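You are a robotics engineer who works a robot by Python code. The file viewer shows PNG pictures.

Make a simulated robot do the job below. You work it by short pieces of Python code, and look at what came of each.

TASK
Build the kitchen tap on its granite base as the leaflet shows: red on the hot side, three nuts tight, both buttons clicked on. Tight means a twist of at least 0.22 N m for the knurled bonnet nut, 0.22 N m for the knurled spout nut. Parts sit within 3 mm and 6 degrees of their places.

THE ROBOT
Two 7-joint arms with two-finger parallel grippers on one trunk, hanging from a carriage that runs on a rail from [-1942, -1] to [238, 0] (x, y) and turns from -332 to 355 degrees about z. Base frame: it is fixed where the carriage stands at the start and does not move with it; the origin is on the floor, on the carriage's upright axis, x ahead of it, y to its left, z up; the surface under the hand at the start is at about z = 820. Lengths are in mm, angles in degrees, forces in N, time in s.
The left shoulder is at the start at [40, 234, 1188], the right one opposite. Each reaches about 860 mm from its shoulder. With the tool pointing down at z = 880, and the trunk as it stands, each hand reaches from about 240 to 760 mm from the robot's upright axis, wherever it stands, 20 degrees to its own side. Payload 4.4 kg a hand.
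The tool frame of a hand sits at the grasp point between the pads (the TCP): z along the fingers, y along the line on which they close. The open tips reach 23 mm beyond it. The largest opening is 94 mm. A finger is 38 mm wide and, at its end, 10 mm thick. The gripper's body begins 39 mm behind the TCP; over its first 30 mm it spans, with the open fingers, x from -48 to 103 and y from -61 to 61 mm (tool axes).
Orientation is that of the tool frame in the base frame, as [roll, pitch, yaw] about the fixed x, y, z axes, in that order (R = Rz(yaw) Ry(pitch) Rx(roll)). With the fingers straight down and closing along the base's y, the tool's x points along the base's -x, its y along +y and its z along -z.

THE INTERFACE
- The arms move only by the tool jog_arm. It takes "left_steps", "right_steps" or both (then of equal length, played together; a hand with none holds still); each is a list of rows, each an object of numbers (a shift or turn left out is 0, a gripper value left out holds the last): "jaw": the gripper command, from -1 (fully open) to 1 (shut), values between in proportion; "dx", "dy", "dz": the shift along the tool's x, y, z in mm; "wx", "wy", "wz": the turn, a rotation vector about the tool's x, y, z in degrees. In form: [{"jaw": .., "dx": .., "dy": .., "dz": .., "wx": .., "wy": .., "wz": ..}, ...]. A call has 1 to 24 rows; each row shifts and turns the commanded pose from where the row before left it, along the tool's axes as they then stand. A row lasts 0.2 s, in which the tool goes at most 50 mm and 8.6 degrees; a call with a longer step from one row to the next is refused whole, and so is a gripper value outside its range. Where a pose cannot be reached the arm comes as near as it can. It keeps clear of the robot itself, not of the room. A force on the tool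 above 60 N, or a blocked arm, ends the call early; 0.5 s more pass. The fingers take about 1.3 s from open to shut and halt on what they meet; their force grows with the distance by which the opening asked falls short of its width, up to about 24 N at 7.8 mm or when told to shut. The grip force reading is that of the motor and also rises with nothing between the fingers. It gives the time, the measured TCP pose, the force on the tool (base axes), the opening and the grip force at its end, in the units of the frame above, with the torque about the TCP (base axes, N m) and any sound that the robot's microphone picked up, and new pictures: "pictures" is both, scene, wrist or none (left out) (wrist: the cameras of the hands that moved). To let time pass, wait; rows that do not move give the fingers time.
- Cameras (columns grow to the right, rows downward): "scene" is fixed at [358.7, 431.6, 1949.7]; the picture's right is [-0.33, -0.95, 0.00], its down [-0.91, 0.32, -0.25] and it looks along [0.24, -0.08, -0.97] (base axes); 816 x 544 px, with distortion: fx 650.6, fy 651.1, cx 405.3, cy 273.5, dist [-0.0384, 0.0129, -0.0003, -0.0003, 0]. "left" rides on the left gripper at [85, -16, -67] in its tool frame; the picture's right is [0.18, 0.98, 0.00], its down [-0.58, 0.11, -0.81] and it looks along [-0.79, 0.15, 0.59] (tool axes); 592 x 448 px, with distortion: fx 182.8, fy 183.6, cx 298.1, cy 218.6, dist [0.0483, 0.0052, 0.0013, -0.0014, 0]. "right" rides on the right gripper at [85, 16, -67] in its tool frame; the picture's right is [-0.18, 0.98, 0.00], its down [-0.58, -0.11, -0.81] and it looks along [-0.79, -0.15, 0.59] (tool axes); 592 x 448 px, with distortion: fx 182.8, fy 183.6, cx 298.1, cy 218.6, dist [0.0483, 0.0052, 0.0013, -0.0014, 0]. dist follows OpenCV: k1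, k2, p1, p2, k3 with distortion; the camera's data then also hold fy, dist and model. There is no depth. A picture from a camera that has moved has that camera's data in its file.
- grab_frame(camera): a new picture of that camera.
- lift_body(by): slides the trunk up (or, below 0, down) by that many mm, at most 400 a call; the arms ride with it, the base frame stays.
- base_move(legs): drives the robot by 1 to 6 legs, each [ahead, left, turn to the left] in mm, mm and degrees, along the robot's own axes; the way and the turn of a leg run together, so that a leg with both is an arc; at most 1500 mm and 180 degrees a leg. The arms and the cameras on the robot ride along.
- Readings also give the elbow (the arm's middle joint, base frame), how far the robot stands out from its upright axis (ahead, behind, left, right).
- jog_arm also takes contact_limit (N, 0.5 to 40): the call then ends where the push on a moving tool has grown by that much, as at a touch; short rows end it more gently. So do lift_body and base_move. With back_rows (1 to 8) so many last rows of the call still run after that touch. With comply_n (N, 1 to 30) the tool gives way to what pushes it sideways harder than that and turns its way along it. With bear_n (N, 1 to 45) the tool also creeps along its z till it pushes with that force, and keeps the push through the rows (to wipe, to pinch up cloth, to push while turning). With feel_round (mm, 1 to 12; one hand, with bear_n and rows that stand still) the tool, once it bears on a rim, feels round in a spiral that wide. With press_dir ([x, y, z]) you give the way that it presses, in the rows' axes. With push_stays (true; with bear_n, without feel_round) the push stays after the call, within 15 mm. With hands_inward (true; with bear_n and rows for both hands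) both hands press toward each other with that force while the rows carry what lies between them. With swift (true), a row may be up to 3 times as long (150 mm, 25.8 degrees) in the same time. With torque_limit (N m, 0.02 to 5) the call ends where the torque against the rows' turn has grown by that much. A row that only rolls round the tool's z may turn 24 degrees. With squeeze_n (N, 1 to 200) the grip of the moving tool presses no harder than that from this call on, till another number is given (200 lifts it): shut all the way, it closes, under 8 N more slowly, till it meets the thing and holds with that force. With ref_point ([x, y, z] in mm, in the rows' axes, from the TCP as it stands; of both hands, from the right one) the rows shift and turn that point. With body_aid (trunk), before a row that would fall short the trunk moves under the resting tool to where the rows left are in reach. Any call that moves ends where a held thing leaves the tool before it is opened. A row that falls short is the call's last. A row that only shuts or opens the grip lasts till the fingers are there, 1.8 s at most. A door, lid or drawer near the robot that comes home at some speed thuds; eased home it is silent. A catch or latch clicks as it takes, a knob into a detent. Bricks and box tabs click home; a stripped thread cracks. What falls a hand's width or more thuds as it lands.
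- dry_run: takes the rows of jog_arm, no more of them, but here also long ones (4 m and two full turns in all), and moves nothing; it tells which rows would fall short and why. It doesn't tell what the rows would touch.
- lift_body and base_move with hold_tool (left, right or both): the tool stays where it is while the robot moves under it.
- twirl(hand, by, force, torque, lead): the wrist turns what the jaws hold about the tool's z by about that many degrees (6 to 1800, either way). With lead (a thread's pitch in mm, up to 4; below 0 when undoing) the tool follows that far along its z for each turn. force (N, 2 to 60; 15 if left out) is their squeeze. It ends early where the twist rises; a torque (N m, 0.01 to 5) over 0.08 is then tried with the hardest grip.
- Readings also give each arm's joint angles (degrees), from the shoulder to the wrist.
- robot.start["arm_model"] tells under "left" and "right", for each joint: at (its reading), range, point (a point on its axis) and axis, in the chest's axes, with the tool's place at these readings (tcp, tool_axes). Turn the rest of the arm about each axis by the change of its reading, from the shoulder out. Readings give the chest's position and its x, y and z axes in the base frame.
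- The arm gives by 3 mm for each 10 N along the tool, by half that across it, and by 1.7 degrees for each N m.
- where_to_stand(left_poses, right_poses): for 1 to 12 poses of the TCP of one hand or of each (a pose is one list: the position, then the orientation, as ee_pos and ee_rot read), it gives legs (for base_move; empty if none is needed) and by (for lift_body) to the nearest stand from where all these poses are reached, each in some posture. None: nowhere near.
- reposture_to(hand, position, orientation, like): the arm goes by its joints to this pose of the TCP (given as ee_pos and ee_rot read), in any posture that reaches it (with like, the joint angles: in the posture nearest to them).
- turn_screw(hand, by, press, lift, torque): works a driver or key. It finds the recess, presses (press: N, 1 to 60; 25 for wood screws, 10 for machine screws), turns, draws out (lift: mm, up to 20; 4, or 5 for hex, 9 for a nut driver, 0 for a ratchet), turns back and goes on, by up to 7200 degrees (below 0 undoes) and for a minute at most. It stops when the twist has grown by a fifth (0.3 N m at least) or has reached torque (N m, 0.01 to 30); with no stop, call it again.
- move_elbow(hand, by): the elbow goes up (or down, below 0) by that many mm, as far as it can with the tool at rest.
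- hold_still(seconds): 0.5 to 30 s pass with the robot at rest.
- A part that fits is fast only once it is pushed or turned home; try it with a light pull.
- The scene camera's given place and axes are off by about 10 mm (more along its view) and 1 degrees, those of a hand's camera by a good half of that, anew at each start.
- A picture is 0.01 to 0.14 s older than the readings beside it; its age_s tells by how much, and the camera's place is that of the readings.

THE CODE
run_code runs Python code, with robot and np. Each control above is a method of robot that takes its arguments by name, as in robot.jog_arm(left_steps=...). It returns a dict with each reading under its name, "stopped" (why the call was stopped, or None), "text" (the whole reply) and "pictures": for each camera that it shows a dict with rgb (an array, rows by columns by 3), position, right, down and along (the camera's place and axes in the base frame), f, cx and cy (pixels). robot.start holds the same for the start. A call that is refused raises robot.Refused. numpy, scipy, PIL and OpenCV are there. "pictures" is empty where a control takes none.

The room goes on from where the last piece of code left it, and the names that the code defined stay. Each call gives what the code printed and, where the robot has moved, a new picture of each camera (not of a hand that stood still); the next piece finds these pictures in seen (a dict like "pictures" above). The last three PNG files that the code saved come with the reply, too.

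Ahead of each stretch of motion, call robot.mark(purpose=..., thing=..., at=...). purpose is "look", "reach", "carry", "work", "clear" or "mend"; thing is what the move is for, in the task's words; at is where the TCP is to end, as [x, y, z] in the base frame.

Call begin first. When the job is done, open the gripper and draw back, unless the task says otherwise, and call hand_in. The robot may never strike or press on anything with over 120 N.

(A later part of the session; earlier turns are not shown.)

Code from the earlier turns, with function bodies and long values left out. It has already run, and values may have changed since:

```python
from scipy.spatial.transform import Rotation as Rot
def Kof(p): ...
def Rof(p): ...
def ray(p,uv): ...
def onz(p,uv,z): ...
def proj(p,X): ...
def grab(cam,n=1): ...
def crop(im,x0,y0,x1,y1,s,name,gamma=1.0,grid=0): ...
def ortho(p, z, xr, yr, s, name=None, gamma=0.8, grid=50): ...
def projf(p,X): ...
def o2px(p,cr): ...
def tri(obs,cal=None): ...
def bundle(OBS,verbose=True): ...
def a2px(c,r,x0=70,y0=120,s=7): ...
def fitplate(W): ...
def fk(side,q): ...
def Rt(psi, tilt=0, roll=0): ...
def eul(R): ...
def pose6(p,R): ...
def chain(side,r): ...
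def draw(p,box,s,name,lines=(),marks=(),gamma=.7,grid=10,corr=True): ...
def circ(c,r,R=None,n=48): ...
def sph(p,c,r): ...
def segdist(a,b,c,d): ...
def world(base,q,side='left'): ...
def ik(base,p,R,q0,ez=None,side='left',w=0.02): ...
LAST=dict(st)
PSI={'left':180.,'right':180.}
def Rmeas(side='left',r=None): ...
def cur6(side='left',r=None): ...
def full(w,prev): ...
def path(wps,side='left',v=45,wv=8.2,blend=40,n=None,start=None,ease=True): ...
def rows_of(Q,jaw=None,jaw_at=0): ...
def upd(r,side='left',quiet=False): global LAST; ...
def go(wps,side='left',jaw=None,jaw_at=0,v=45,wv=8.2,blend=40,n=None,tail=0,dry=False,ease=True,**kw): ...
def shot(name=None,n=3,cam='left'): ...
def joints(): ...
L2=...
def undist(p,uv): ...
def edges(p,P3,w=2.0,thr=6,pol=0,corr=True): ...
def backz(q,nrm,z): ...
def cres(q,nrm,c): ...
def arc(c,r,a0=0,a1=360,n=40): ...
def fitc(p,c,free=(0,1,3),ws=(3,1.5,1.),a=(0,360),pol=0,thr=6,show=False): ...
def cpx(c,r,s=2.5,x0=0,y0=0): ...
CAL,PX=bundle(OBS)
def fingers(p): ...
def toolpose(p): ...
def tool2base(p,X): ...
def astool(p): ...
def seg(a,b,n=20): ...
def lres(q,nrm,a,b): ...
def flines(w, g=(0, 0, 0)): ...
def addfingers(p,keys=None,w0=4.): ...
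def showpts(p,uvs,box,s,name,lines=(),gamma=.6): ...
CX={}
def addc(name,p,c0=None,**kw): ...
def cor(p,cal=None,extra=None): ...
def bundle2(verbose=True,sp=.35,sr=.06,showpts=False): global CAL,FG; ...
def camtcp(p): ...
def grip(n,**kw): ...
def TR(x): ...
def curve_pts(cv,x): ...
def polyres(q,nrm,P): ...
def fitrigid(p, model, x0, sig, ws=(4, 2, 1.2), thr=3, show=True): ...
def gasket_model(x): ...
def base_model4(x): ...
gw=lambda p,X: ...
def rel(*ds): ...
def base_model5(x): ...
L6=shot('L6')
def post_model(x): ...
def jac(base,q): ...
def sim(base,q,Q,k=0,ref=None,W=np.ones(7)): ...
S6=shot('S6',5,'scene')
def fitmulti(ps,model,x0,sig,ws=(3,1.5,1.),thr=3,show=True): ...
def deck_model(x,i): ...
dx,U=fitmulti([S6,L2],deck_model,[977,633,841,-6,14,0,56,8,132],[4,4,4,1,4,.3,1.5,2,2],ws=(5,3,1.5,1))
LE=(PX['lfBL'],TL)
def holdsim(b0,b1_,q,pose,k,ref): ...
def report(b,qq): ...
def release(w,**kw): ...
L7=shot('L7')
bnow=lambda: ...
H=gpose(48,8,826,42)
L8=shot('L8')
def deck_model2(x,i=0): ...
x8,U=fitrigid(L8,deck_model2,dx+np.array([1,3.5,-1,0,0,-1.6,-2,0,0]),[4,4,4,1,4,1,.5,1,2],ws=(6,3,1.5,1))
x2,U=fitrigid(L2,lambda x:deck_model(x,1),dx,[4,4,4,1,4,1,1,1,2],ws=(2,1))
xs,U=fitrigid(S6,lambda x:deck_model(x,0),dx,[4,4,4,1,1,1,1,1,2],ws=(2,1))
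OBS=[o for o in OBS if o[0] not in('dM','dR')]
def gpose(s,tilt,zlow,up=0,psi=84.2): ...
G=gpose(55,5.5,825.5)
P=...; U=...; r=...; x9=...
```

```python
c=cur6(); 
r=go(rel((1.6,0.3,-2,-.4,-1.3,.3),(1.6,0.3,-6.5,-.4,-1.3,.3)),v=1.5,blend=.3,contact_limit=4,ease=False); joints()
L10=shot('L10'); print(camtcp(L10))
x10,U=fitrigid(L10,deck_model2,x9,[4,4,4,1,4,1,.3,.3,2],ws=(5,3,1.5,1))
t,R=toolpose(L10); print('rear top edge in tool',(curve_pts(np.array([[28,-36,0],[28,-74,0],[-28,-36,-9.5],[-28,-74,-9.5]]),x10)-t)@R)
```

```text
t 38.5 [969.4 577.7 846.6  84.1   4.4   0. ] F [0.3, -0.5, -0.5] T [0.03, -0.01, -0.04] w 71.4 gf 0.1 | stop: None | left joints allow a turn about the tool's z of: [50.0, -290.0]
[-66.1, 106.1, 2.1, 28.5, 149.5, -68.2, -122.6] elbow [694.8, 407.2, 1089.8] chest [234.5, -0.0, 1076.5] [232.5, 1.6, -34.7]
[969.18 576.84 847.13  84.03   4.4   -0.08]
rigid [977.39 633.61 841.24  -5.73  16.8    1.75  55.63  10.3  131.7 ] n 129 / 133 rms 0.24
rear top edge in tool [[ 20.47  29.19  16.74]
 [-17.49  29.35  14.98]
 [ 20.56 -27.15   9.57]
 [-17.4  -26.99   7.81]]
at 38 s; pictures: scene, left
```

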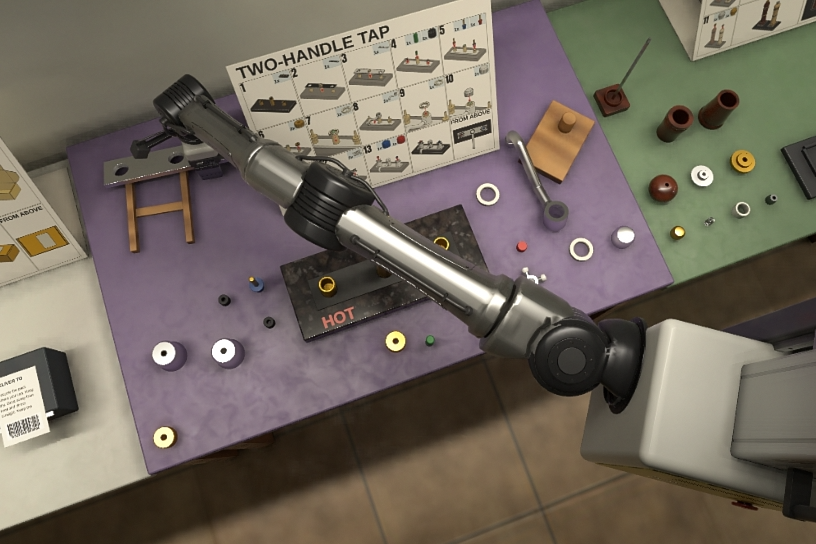

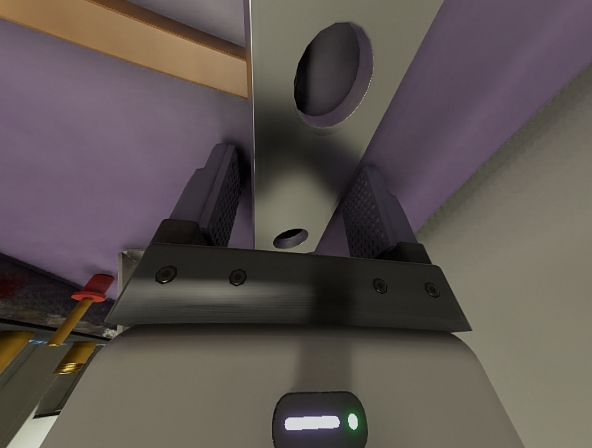

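```python
grip(200)
robot.mark(purpose='carry',thing='deck plate',at=[644.4,290,885])
go(rel((-1,0,12),(-30,2,32)),v=12,blend=8); joints()
h=upd(robot.hold_still(seconds=.5)) if False else None
L11=shot('L11'); print(camtcp(L11))
def obj2tool(p,x):
    t,R=toolpose(p); Ro=R.T@TR(x); return R.T@(x[:3]-t),Ro
def asworld(p,to,Ro,rest):
    t,R=toolpose(p); a=Rot.from_matrix(R@Ro).as_euler('ZXY',degrees=True); return np.r_[t+R@to,a[0],a[2],a[1],rest]
to,Ro=obj2tool(L10,x10)
x11,U=fitrigid(L11,deck_model2,asworld(L11,to,Ro,x10[6:]),[4,4,4,2,8,3,.2,.3,2],ws=(7,4,2,1))
print(to,obj2tool(L11,x11)[0]); showpts(L11,U,(180,0,460,270),4.5,'a.png',[P for P,_ in deck_model2(x11)])
```

```text
t 39.7 [969.6  577.7  846.8   84.09   4.4   -0.1 ] F [0.2, -0.5, 0.1] T [0.01, -0.01, -0.01] w 56.0 gf 24.1 | stop: None | left joints allow a turn about the tool's z of: [50.0, -290.0]
t 41.8 [939.3  578.2  879.4   84.19   4.2   -0.1 ] F [-0.3, 0.3, -2.8] T [-0.17, 0.01, 0.02] w 56.0 gf 23.8 | stop: None | left joints allow a turn about the tool's z of: [60.0, -290.0]
[-22.4, 105.3, -29.5, 46.0, 136.3, -65.4, -115.3] elbow [659.0, 437.8, 1147.0] chest [234.3, -0.3, 1076.5] [232.5, 1.6, -34.7]
[938.79 578.37 880.04  84.13   4.26  -0.14]
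rigid [946.1  635.31 873.96  -5.99  16.87   1.71  55.58  10.31 131.7 ] n 122 / 131 rms 0.26
[56.69  2.25 10.28] [56.77  1.44 10.34]
at 42 s; pictures: scene, left, a.png
```

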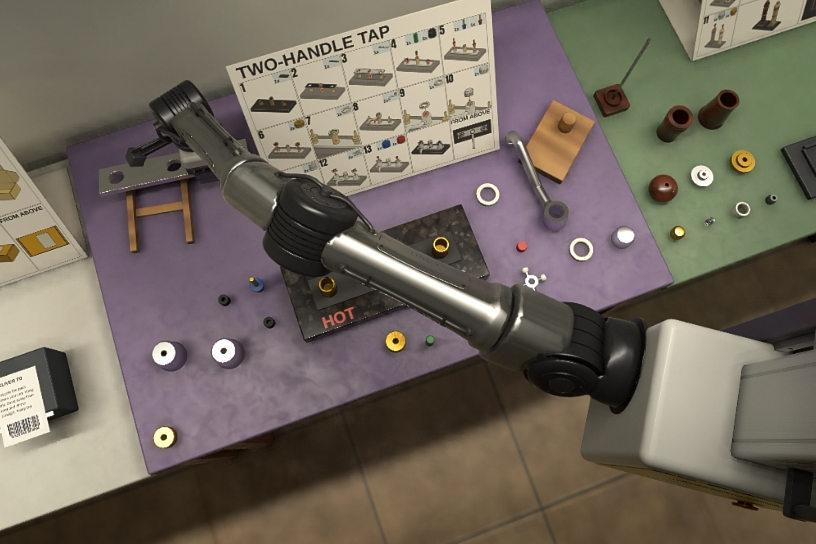

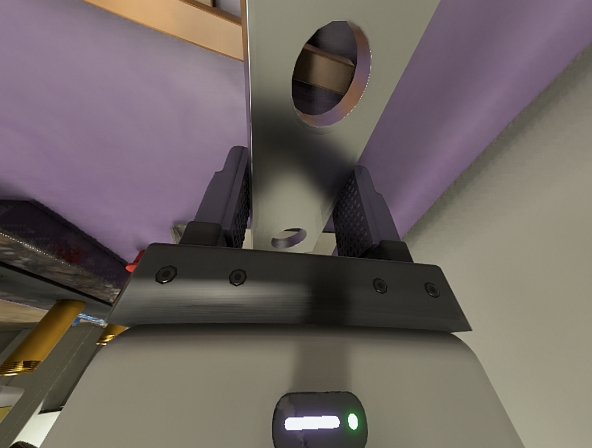

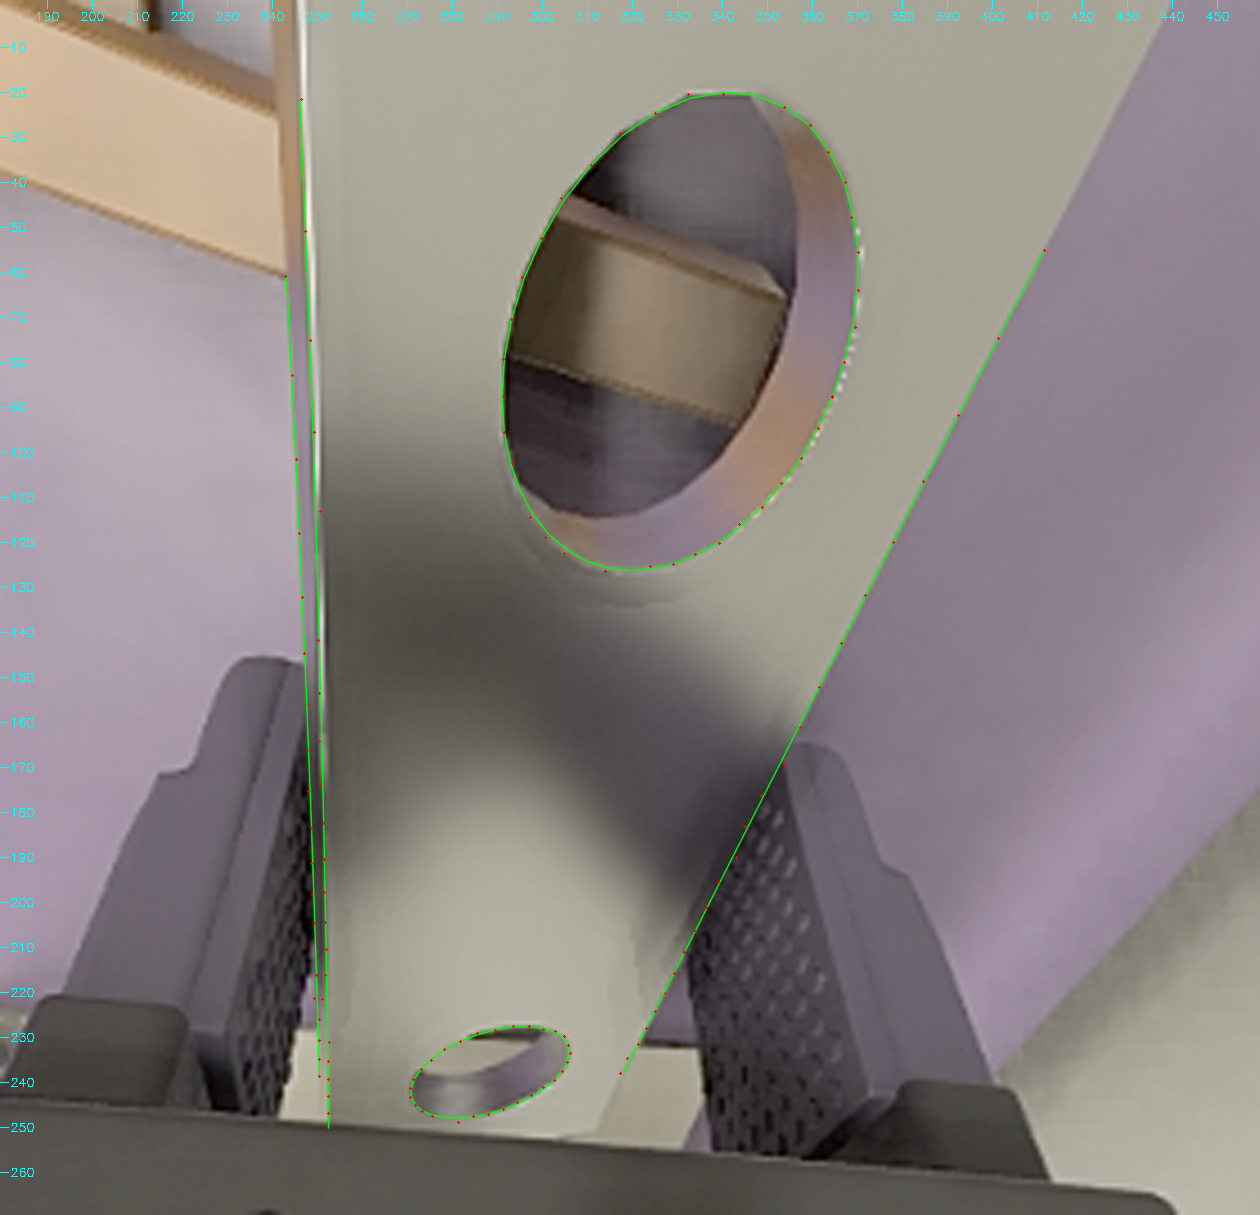

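```python
to,Ro=obj2tool(L11,x11)
def pose_for(pos,Robj,to,Ro):
    R=Robj@Ro.T; t=np.array(pos,float)-R@to; a=Rot.from_matrix(R@np.diag([1.,-1,-1])).as_euler('ZXY',degrees=True)
    psi=a[0]+360*round((PSI['left']-a[0])/360); return tuple(t)+(psi,-a[2],a[1])
def Rz(a): return Rot.from_euler('z',a,degrees=True).as_matrix()
w1=pose_for((800,640,880),Rz(-3),to,Ro); print(np.array(w1),np.array(pose_for((644.4,345.4,948),Rz(0),to,Ro)))
go([tuple(np.array(w1)*.5+cur6()*.5+[0,6,0,0,0,0]),w1],v=28)
upd(robot.lift_body(by=112)); 
upd(robot.base_move(legs=[[0,0,49.7]],hold_tool='left')); joints(); print(LAST['right_ee_pos'])
L12=shot('L12')
x12,U=fitrigid(L12,deck_model2,asworld(L12,to,Ro,x11[6:]),[4,4,4,2,8,3,.2,.3,2],ws=(5,2,1))
print(to,obj2tool(L12,x12)[0])
```

```text
[793.47 583.08 887.07  87.13   2.52 -17.01] [640.86 288.22 955.07  90.13   2.52 -17.01]
t 44.0 [794.5  583.8  887.    87.2    2.72 -17.18] F [0.4, -0.2, 0.7] T [-0.02, 0.01, -0.01] w 0.0 gf 17.0 | stop: stopped in row 7 (left hand): the held thing left the tool; the commanded pose is now the measured one | left joints allow a turn about the tool's z of: [70.0, -300.0] ; stopped in row 7 (left hand): the held thing left the tool; the commanded pose is now the measured one
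t 45.9 [793.8  584.3  998.1   87.1    2.72 -17.18] F [-0.3, -0.9, -0.4] T [-0.01, 0.0, -0.01] w 0.0 gf 17.5 | stop: None | 
t 52.5 [799.5  578.7  999.1   86.87   2.82 -16.98] F [-0.9, -0.7, -0.6] T [0.01, 0.02, -0.03] w 0.0 gf 18.1 | stop: None | cut short: leg 1
[-63.1, 137.4, 26.1, 68.0, 129.6, -43.3, -98.3] elbow [462.6, 522.1, 1294.9] chest [234.1, 0.0, 1192.6] [234.4, 0.4, 8.9]
[639.5, -321.4, 1173.4]
rigid [808.86 636.49 992.67  -5.36  -3.07  -0.36  55.53  10.3  131.7 ] n 33 / 41 rms 0.37
[56.77  1.44 10.34] [57.05  3.02  9.9 ]
at 52 s; pictures: scene, right, left
```

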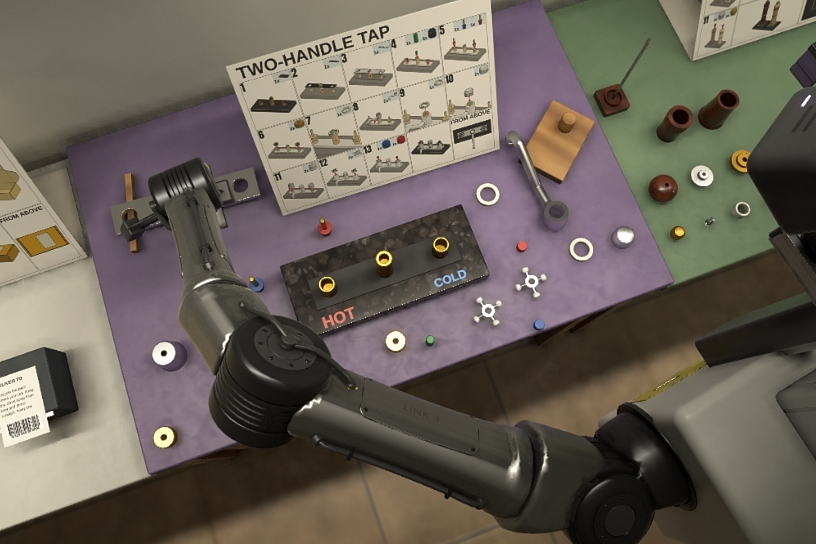

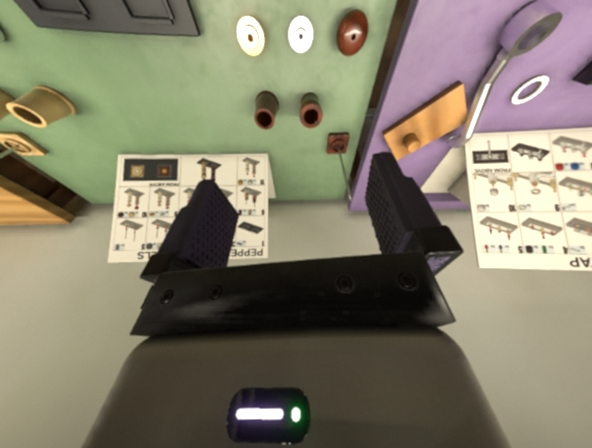

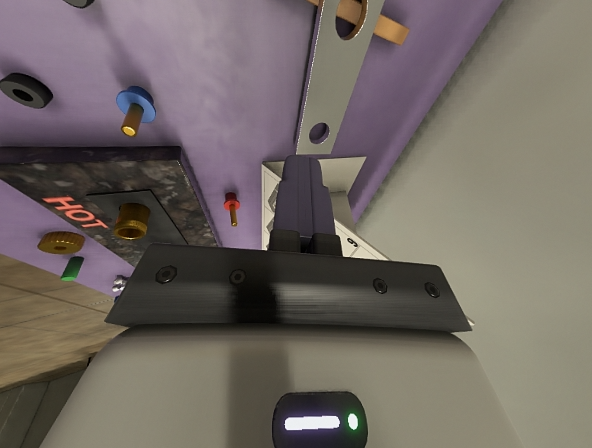

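```python
class Stop(Exception): pass
_upd=upd
def upd(r,side='left',quiet=False):
    _upd(r,side,quiet)
    if r['stopped'] and 'as much as was asked' not in r['stopped']: raise Stop(r['stopped'])
    return r
S12=shot('S12',5,'scene'); Sc=cor(S12)
print(onz(Sc,(240.5,185.5),842),onz(Sc,(130,215),842))
hR=onz(Sc,(240.5,185.5),842); hL=onz(Sc,(130,215),842); a=np.degrees(np.arctan2(*(hL-hR)[1::-1]))-90
def deck_model3(x,i):
    W=x[6]/2; T=x[7]; L=x[8]
    if i==0: cs=[seg([W,-128,0],[W,-75,0],12),seg([-W,-128,0],[-W,-70,0],12),seg([-24,L,0],[24,L,0],8),seg([-24,-L,0],[24,-L,0],8),arc([0,-101.6,0],14.25,n=24),seg([W,60,0],[W,128,0],12)]
    else: cs=[seg([W,-125,0],[W,0,0],24),seg([-W,-125,0],[-W,0,0],24),seg([-W,-110,-T],[-W,0,-T],20),arc([0,0,0],14.25,180,360,n=20),arc([0,-101.6,0],14.25,n=30)]
    return [(curve_pts(c,x),0) for c in cs]
x13,U=fitmulti([S12,L12],deck_model3,list((hR+hL)/2)+[a,0,0,56,9.5,131.7],[4,4,4,2,2,1,.3,1,.5],ws=(5,3,1.5,1))
showpts(S12,U[0],(90,130,290,260),6,'a.png',[P for P,_ in deck_model3(x13,0)])
showpts(L12,U[1],(240,0,440,180),6,'b.png',[P for P,_ in deck_model3(x13,1)])
for u in ((128,174),(134,250),(191,242),(184,168)): print(onz(Sc,u,833))
crop(S6,90,130,290,260,6,'c.png',.6,10)
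```

```text
[883.26 537.27 842.  ] [895.98 739.6  842.  ]
multi [888.99 638.97 844.93  -2.95   0.3    0.04  55.96   9.01 131.65] n 193 / 196 rms 0.21
[979.13 726.66 833.  ]
[833.71 751.27 833.  ]
[813.76 651.57 833.  ]
[955.69 626.5  833.  ]
at 52 s; pictures: a.png, b.png, c.png
```

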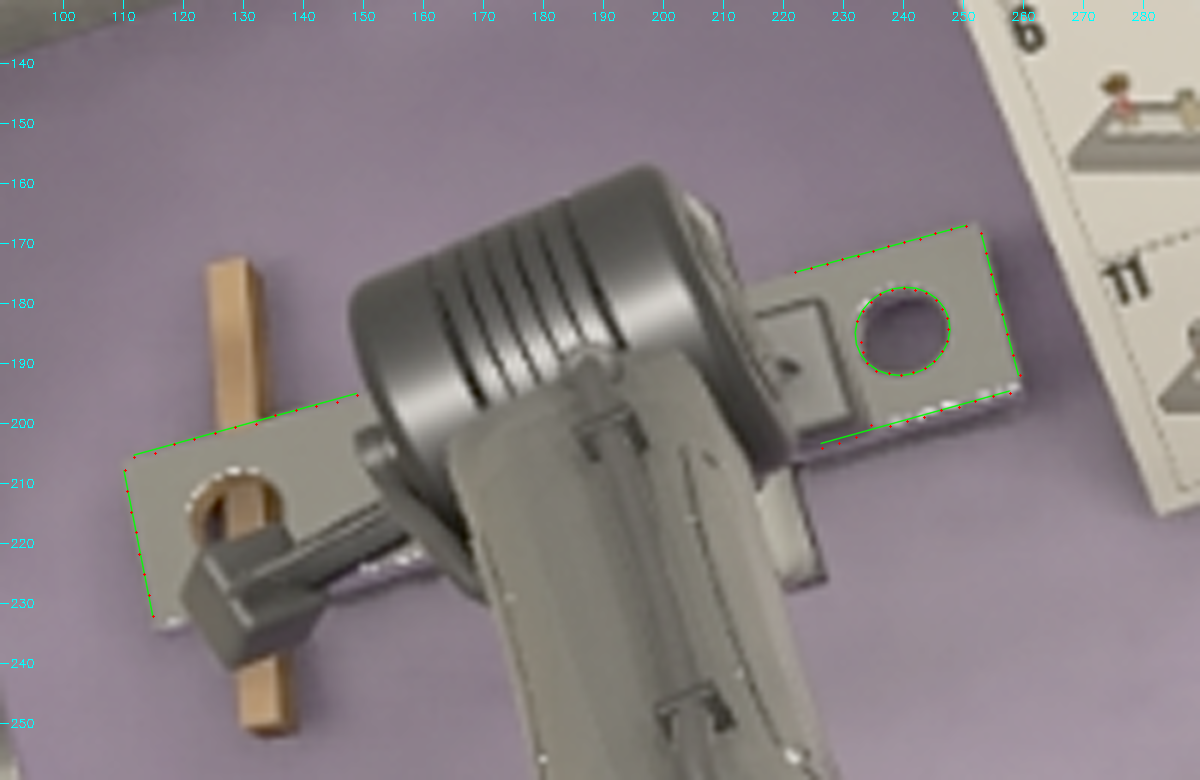

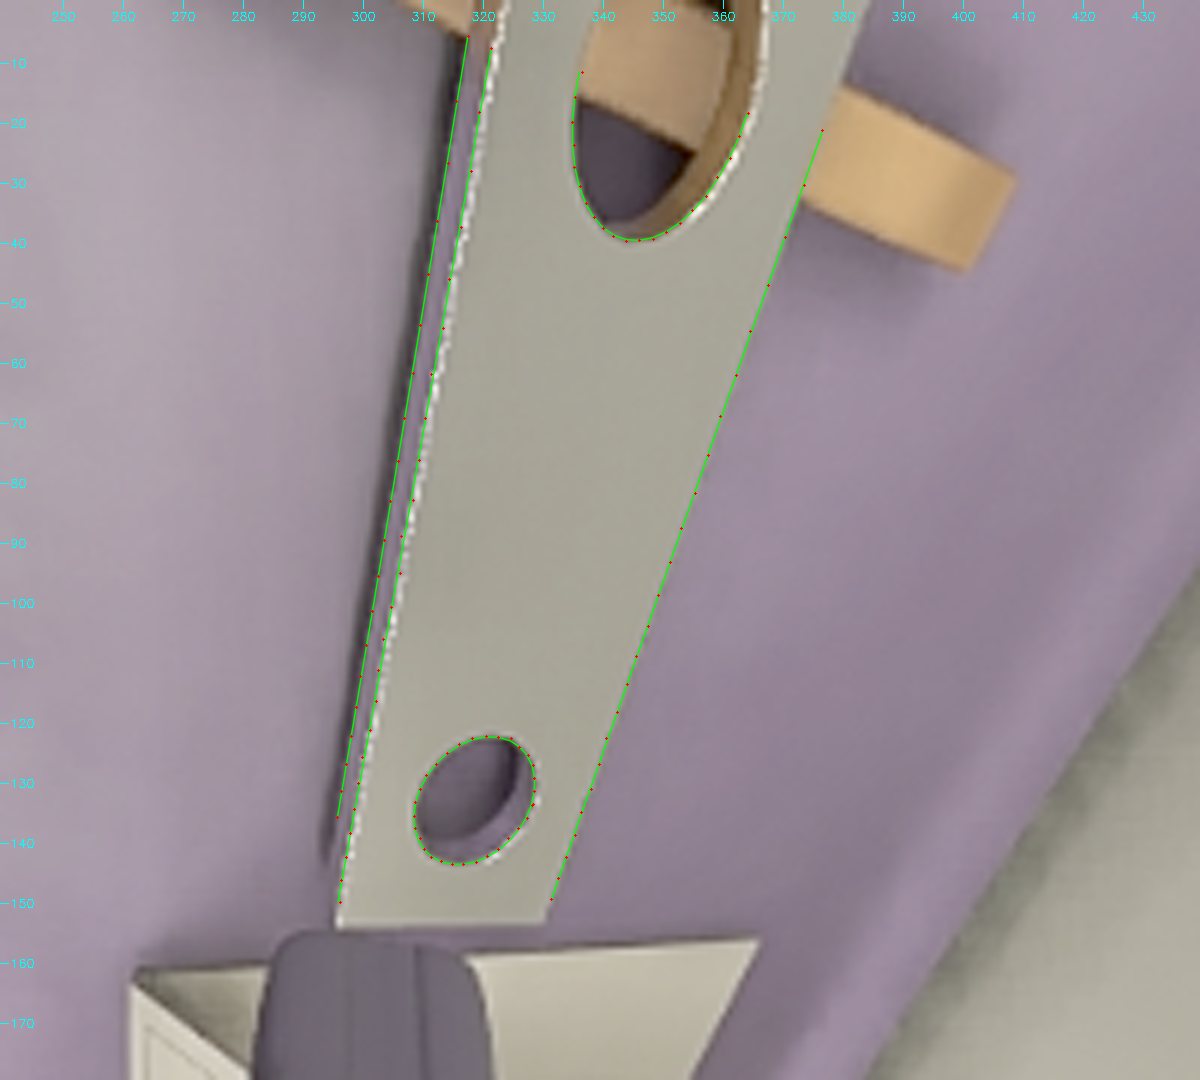

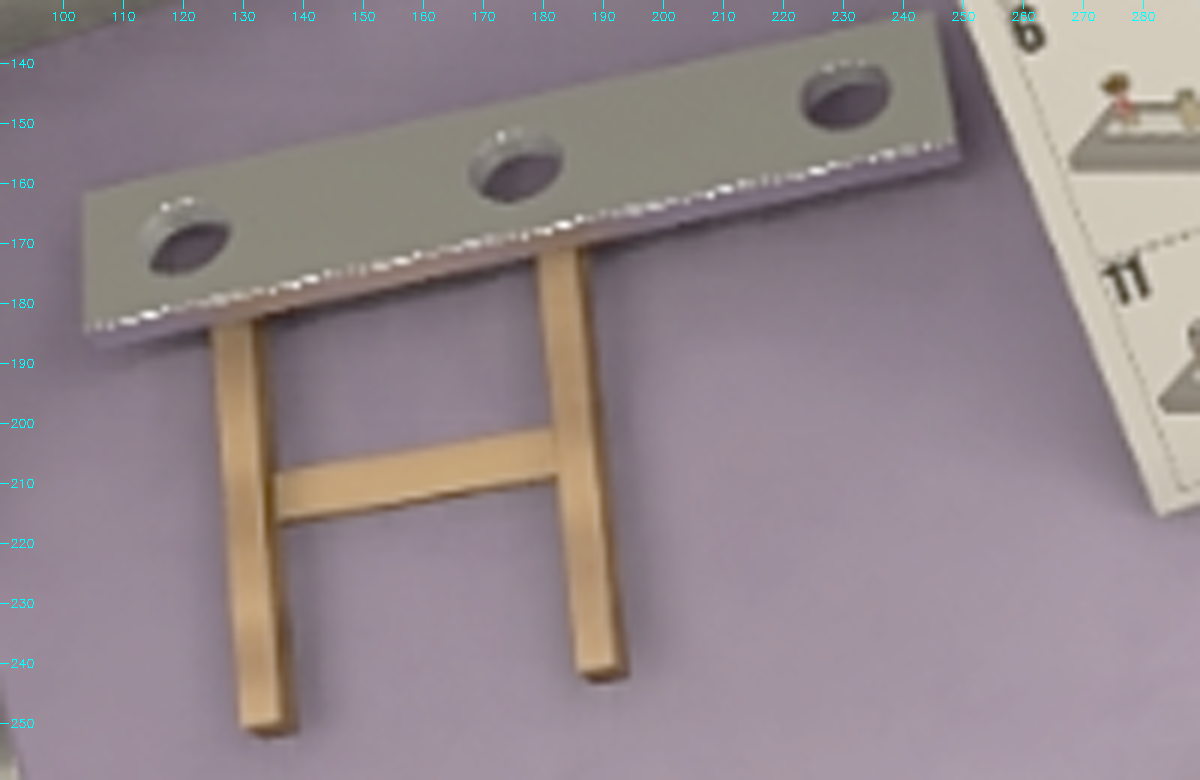

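```python
def gpose(s,tilt,zlow,up=0,psi=87.05):
    u=np.array([np.cos(np.radians(psi)),np.sin(np.radians(psi)),0]); R=Rt(psi,tilt)
    tip=np.array([889,639,0])-u*s; tip[2]=zlow+19*abs(np.sin(np.radians(tilt)))+up
    return tuple(tip-R[:,2]*23)+(psi,tilt,0)
G=gpose(43,3,831.5)
robot.mark(purpose='mend',thing='deck plate that slipped',at=[float(v) for v in G[:3]])
upd(robot.base_move(legs=[[0,0,-30]],hold_tool='left')); joints()
r=go([gpose(43,3,831.5,70),G],dry=True,v=35)
if 'every row' in r['text']:
    go([gpose(43,3,831.5,80),gpose(43,3,831.5,32)],v=30,jaw=76,blend=30); joints()
    P=chain('left',LAST); print('W',P[5],'gap',segdist(P[4],P[5],*LE))
    L13=shot('L13'); print(camtcp(L13))
    def deck_model2(x,i=0):
        W=x[6]/2; T=x[7]
        cs=[seg([W,-110,0],[W,10,0],24),seg([-W,-110,0],[-W,10,0],24),arc([0,0,0],14.25,n=40),arc([0,-101.6,0],14.25,n=30)]
        return [(curve_pts(c,x),0) for c in cs]
    x14,U=fitrigid(L13,deck_model2,x13,[4,4,4,1,2,1,.3,.3,2],ws=(6,3,1.5,1))
    showpts(L13,U,(180,0,460,270),4,'a.png',[P for P,_ in deck_model2(x14)])
```

```text
t 57.2 [800.   577.3  998.8   86.69   2.82 -16.78] F [0.3, -0.6, 0.2] T [0.01, -0.01, 0.01] w 0.0 gf 17.4 | stop: None | 
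[7.9, 115.3, -49.8, 89.3, 120.8, -36.8, -95.5] elbow [484.6, 527.6, 1336.0] chest [234.1, 0.0, 1193.1] [229.5, -0.8, -21.0]
7 rows: every row is in reach
t 59.9 [887.1 593.  887.7  87.    3.1   0. ] F [-0.4, -0.3, 0.2] T [0.0, 0.01, -0.01] w 76.4 gf 0.0 | stop: None | left joints allow a turn about the tool's z of: [60.0, -290.0]
[32.7, 68.2, -22.0, 45.2, 65.4, -85.0, -105.4] elbow [581.0, 485.2, 1086.8] chest [234.6, 0.9, 1195.8] [229.5, -0.8, -21.0]
W [ 888.58  586.39 1050.2 ] gap (np.float64(114.77307179178183), np.float64(1.0))
[889.04 594.73 886.91  87.03   3.1    0.05]
rigid [888.04 640.17 846.34  -2.78  -1.29   0.75  54.66   9.01 131.65] n 116 / 119 rms 0.27
at 60 s; pictures: scene, right, left, a.png
```

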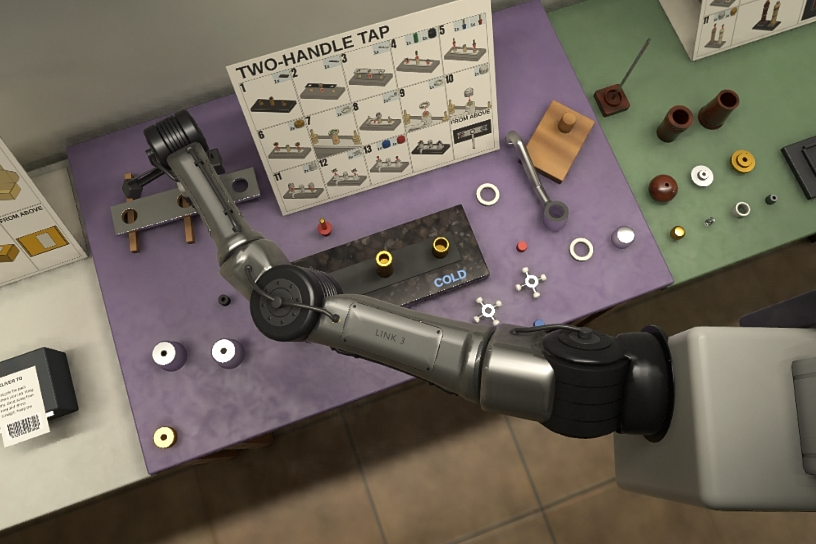

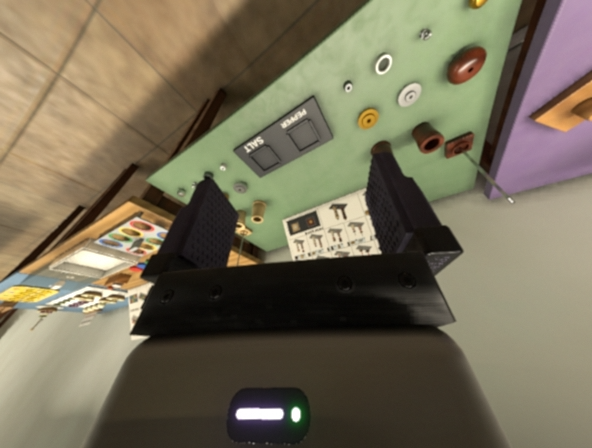

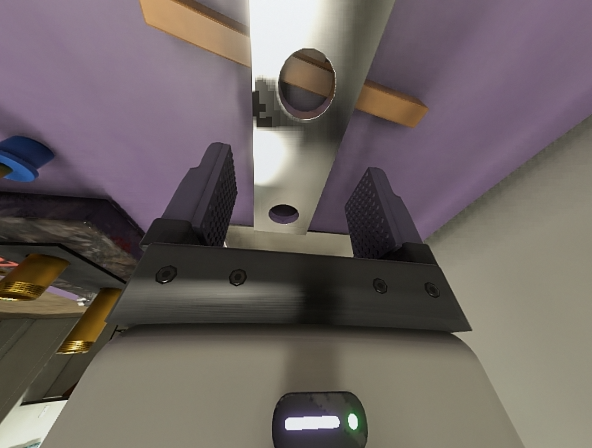

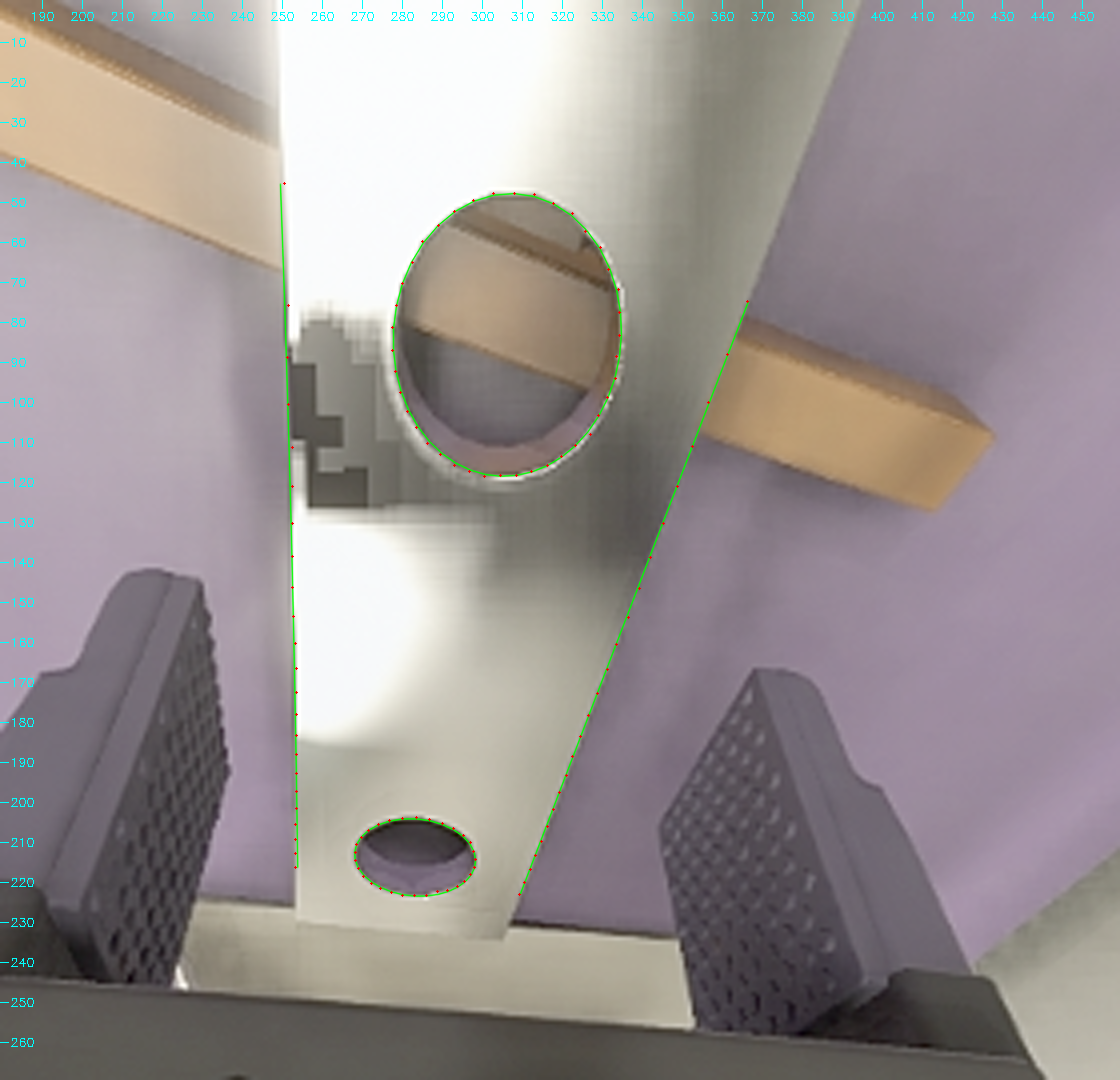

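```python
go(rel((-3.2,1.5,-10,.2,0,0),(-3.2,1.5,-32.5,.2,0,0)),v=14,blend=5,jaw=68)
grip(200)
go(rel((0,0,22)),v=10)
L14=shot('L14'); print(camtcp(L14))
def deck_model2(x,i=0):
    W=x[6]/2; r=x[7]
    cs=[seg([W,-110,0],[W,10,0],24),seg([-W,-110,0],[-W,10,0],24),arc([0,0,0],r,n=40),arc([0,-101.6,0],r,n=30)]
    return [(curve_pts(c,x),0) for c in cs]
x15,U=fitrigid(L14,deck_model2,[888,639.5,866.5,-2.8,0,0,55.8,14.4],[4,4,4,1,2,2,.3,.3],ws=(7,3,1.5,1))
to,Ro=obj2tool(L14,x15); print(to)
showpts(L14,U,(180,0,460,270),4,'a.png',[P for P,_ in deck_model2(x15)])
```

```text
t 61.1 [883.6 594.9 854.6  87.    3.1   0. ] F [-0.3, -0.2, -0.2] T [0.0, 0.0, 0.0] w 67.5 gf 0.1 | stop: None | left joints allow a turn about the tool's z of: [60.0, -290.0]
t 62.5 [883.8 594.7 855.1  87.    3.1   0. ] F [0.2, -0.1, -1.2] T [0.0, 0.03, -0.05] w 55.6 gf 23.9 | stop: None | left joints allow a turn about the tool's z of: [60.0, -290.0]
t 63.7 [882.7 594.9 875.8  86.9   2.8   0. ] F [0.8, 0.1, -2.5] T [-0.17, 0.02, 0.04] w 55.6 gf 23.6 | stop: None | left joints allow a turn about the tool's z of: [60.0, -290.0]
[882.99 596.13 876.45  86.94   2.88  -0.03]
rigid [884.99 640.39 867.79  -2.85  -1.78   0.19  54.54  14.54] n 109 / 113 rms 0.33
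[43.81 -0.37 10.88]
at 64 s; pictures: scene, left, a.png
```

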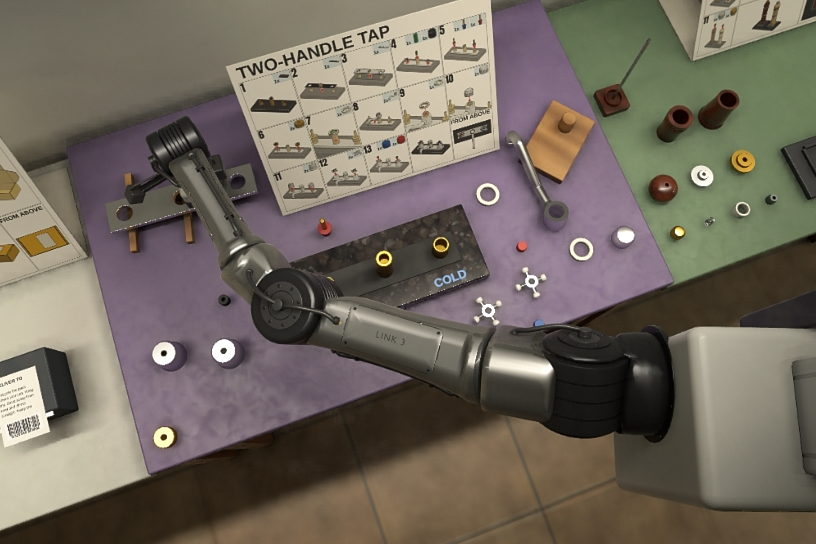

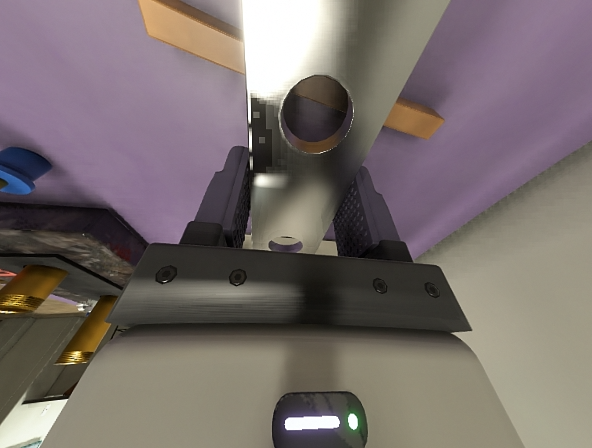

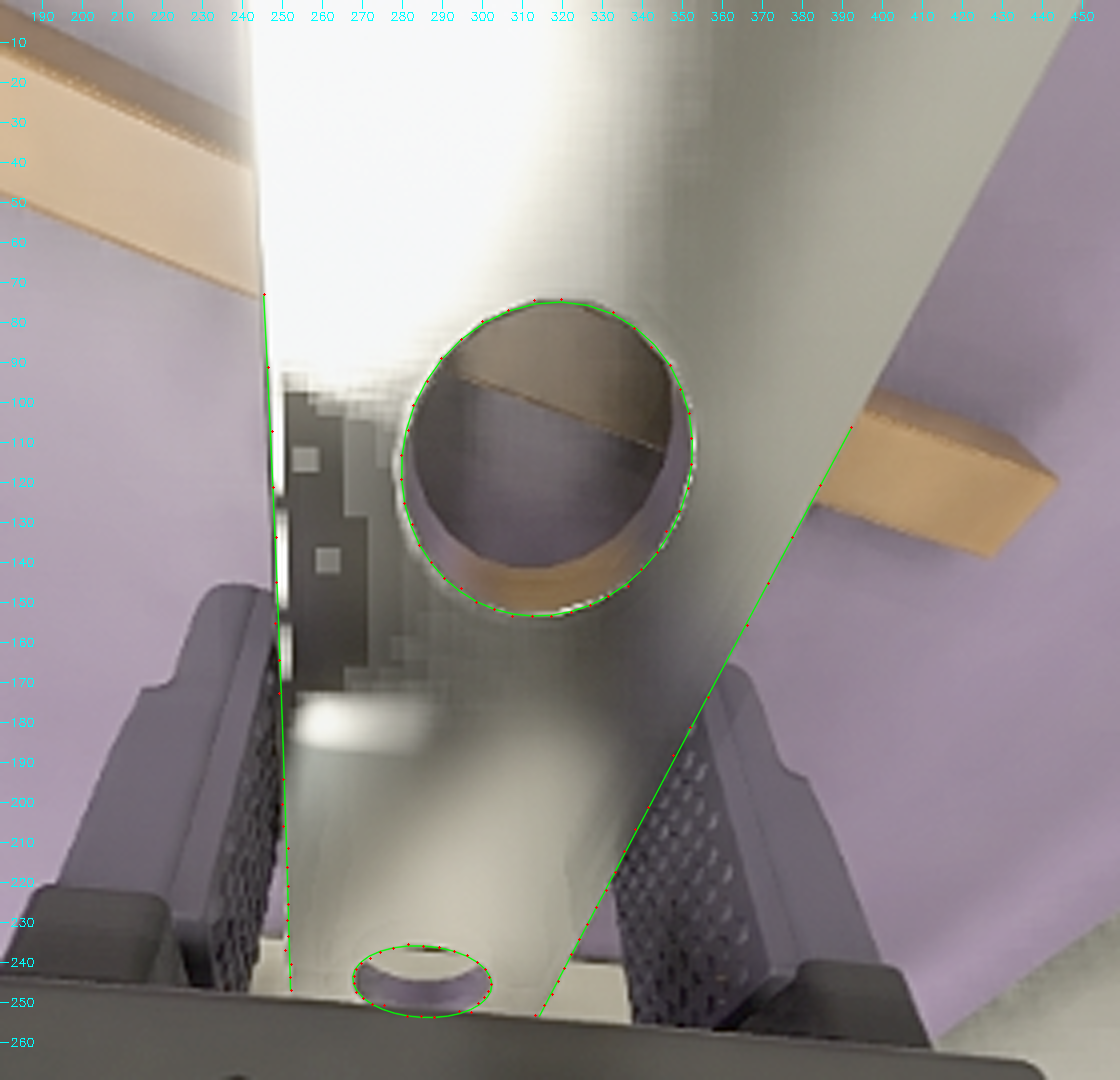

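```python
robot.mark(purpose='carry',thing='deck plate',at=[644.4,301,878])
Ro=Rt(90,2.9).T@Rz(0)
PH=pose_for((644.4,345.5,947),Rz(0),to,Ro); print(np.array(PH))
wps=[(790,597,945,87.5,2.9,0),(700,480,968,89,2.9,0),(PH[0]+3,PH[1]+25,968,90,2.9,0),PH]
r=go(wps,v=26,dry=True,blend=[50,60,20])
if 'every row' in r['text']:
    go(wps,v=26,blend=[50,60,20]); joints()
    L15=shot('L15'); print(camtcp(L15)); S15=shot('S15',4,'scene')
    x16,U=fitrigid(L15,deck_model2,asworld(L15,to,Ro,x15[6:]),[2,2,2,1,1,1,.2,.2],ws=(4,2,1))
    print(obj2tool(L15,x16)[0])
    draw(L15,(130,0,480,270),4,'a.png',[P for P,_ in deck_model2(x16)]+[circ(CX['mid_i'][:3],r_) for r_ in (8.45,13)]+[np.array([PX[k] for k in('bBL','bBR','bFR','bFL')])],grid=20)
```

```text
[644.77 301.19 955.65  90.     2.9    0.  ]
19 rows: every row is in reach
t 68.2 [645.6  297.5  957.5   90.29   3.1   -0.1 ] F [0.4, 0.0, -2.7] T [-0.16, -0.03, -0.01] w 55.6 gf 23.5 | stop: None | left joints allow a turn about the tool's z of: [160.0, -190.0]
[-20.9, 129.5, -22.8, 138.2, 82.3, -34.9, -16.3] elbow [565.9, 443.8, 1397.4] chest [233.3, 0.1, 1192.7] [229.5, -0.8, -21.0]
[647.13 297.79 956.22  90.26   3.16   0.11]
rigid [646.49 342.71 948.49   0.51  -0.16   0.74  54.62  14.39] n 105 / 111 rms 0.28
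[44.44 -0.42 10.19]
at 68 s; pictures: scene, left, a.png
```

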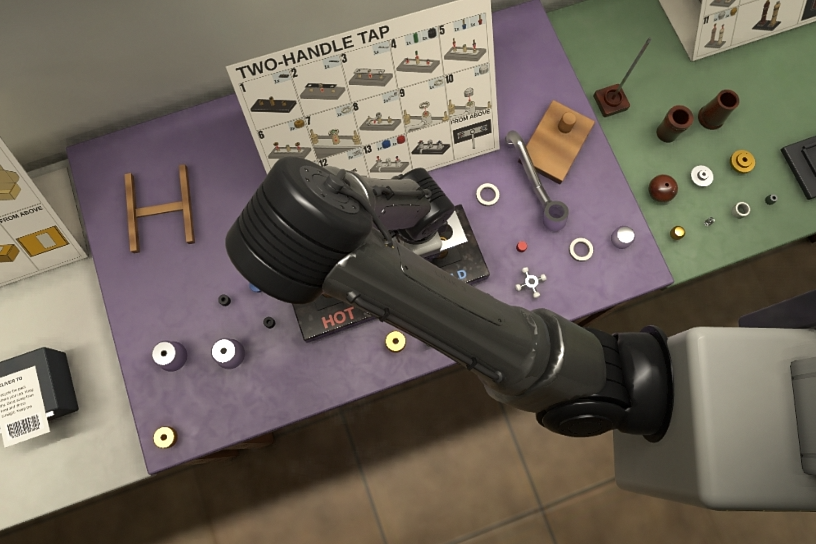

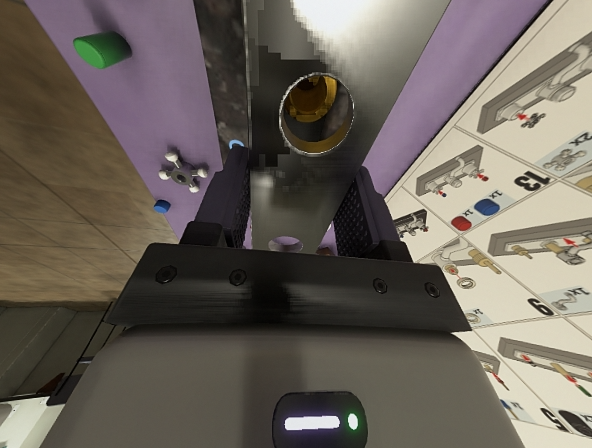

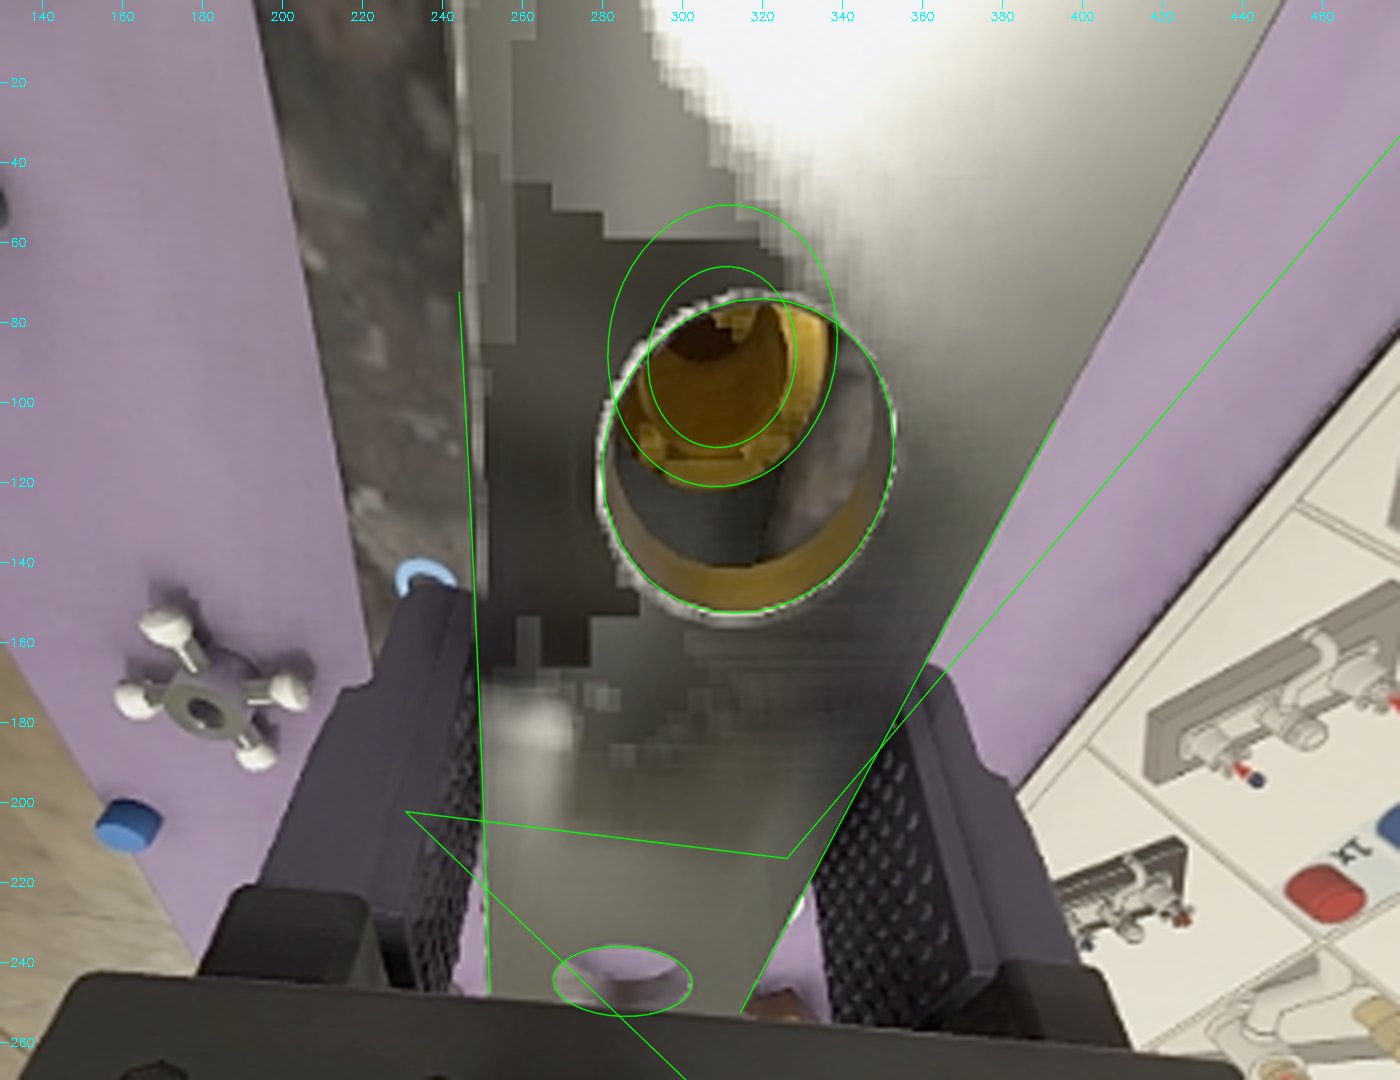

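```python
def bm(x):
    cs=[(seg([-69.2,20,0],[-69.2,-75,0],24),0),(arc([0,0,76.3],8.45,200,400,20),0),(arc([0,0,75.3],13,230,390,20),0)]
    return [(curve_pts(c,x),pol) for c,pol in cs]
bx,U=fitrigid(L15,bm,[643.6,345,850.6,0,0,0],[3,3,1.2,.6,.2,.2],ws=(3,1.5,1))
showpts(L15,U,(180,0,380,200),6,'a.png',[P for P,_ in bm(bx)])
print(curve_pts(np.array([[0,0,76.3]]),bx))
draw(S15,(400,170,500,290),9,'b.png',[curve_pts(c,x16) for c in (np.array([[28,-50,0],[28,-131.6,0],[-28,-131.6,0],[-28,-50,0]]),circ([0,-101.6,0],14.3))])
crop(L15,370,0,592,400,3,'c.png',1.3)
```

```text
rigid [643.56 344.63 850.58  -0.06  -0.     0.02] n 58 / 62 rms 0.31
[[643.55 344.6  926.88]]
at 68 s; pictures: a.png, b.png, c.png
```

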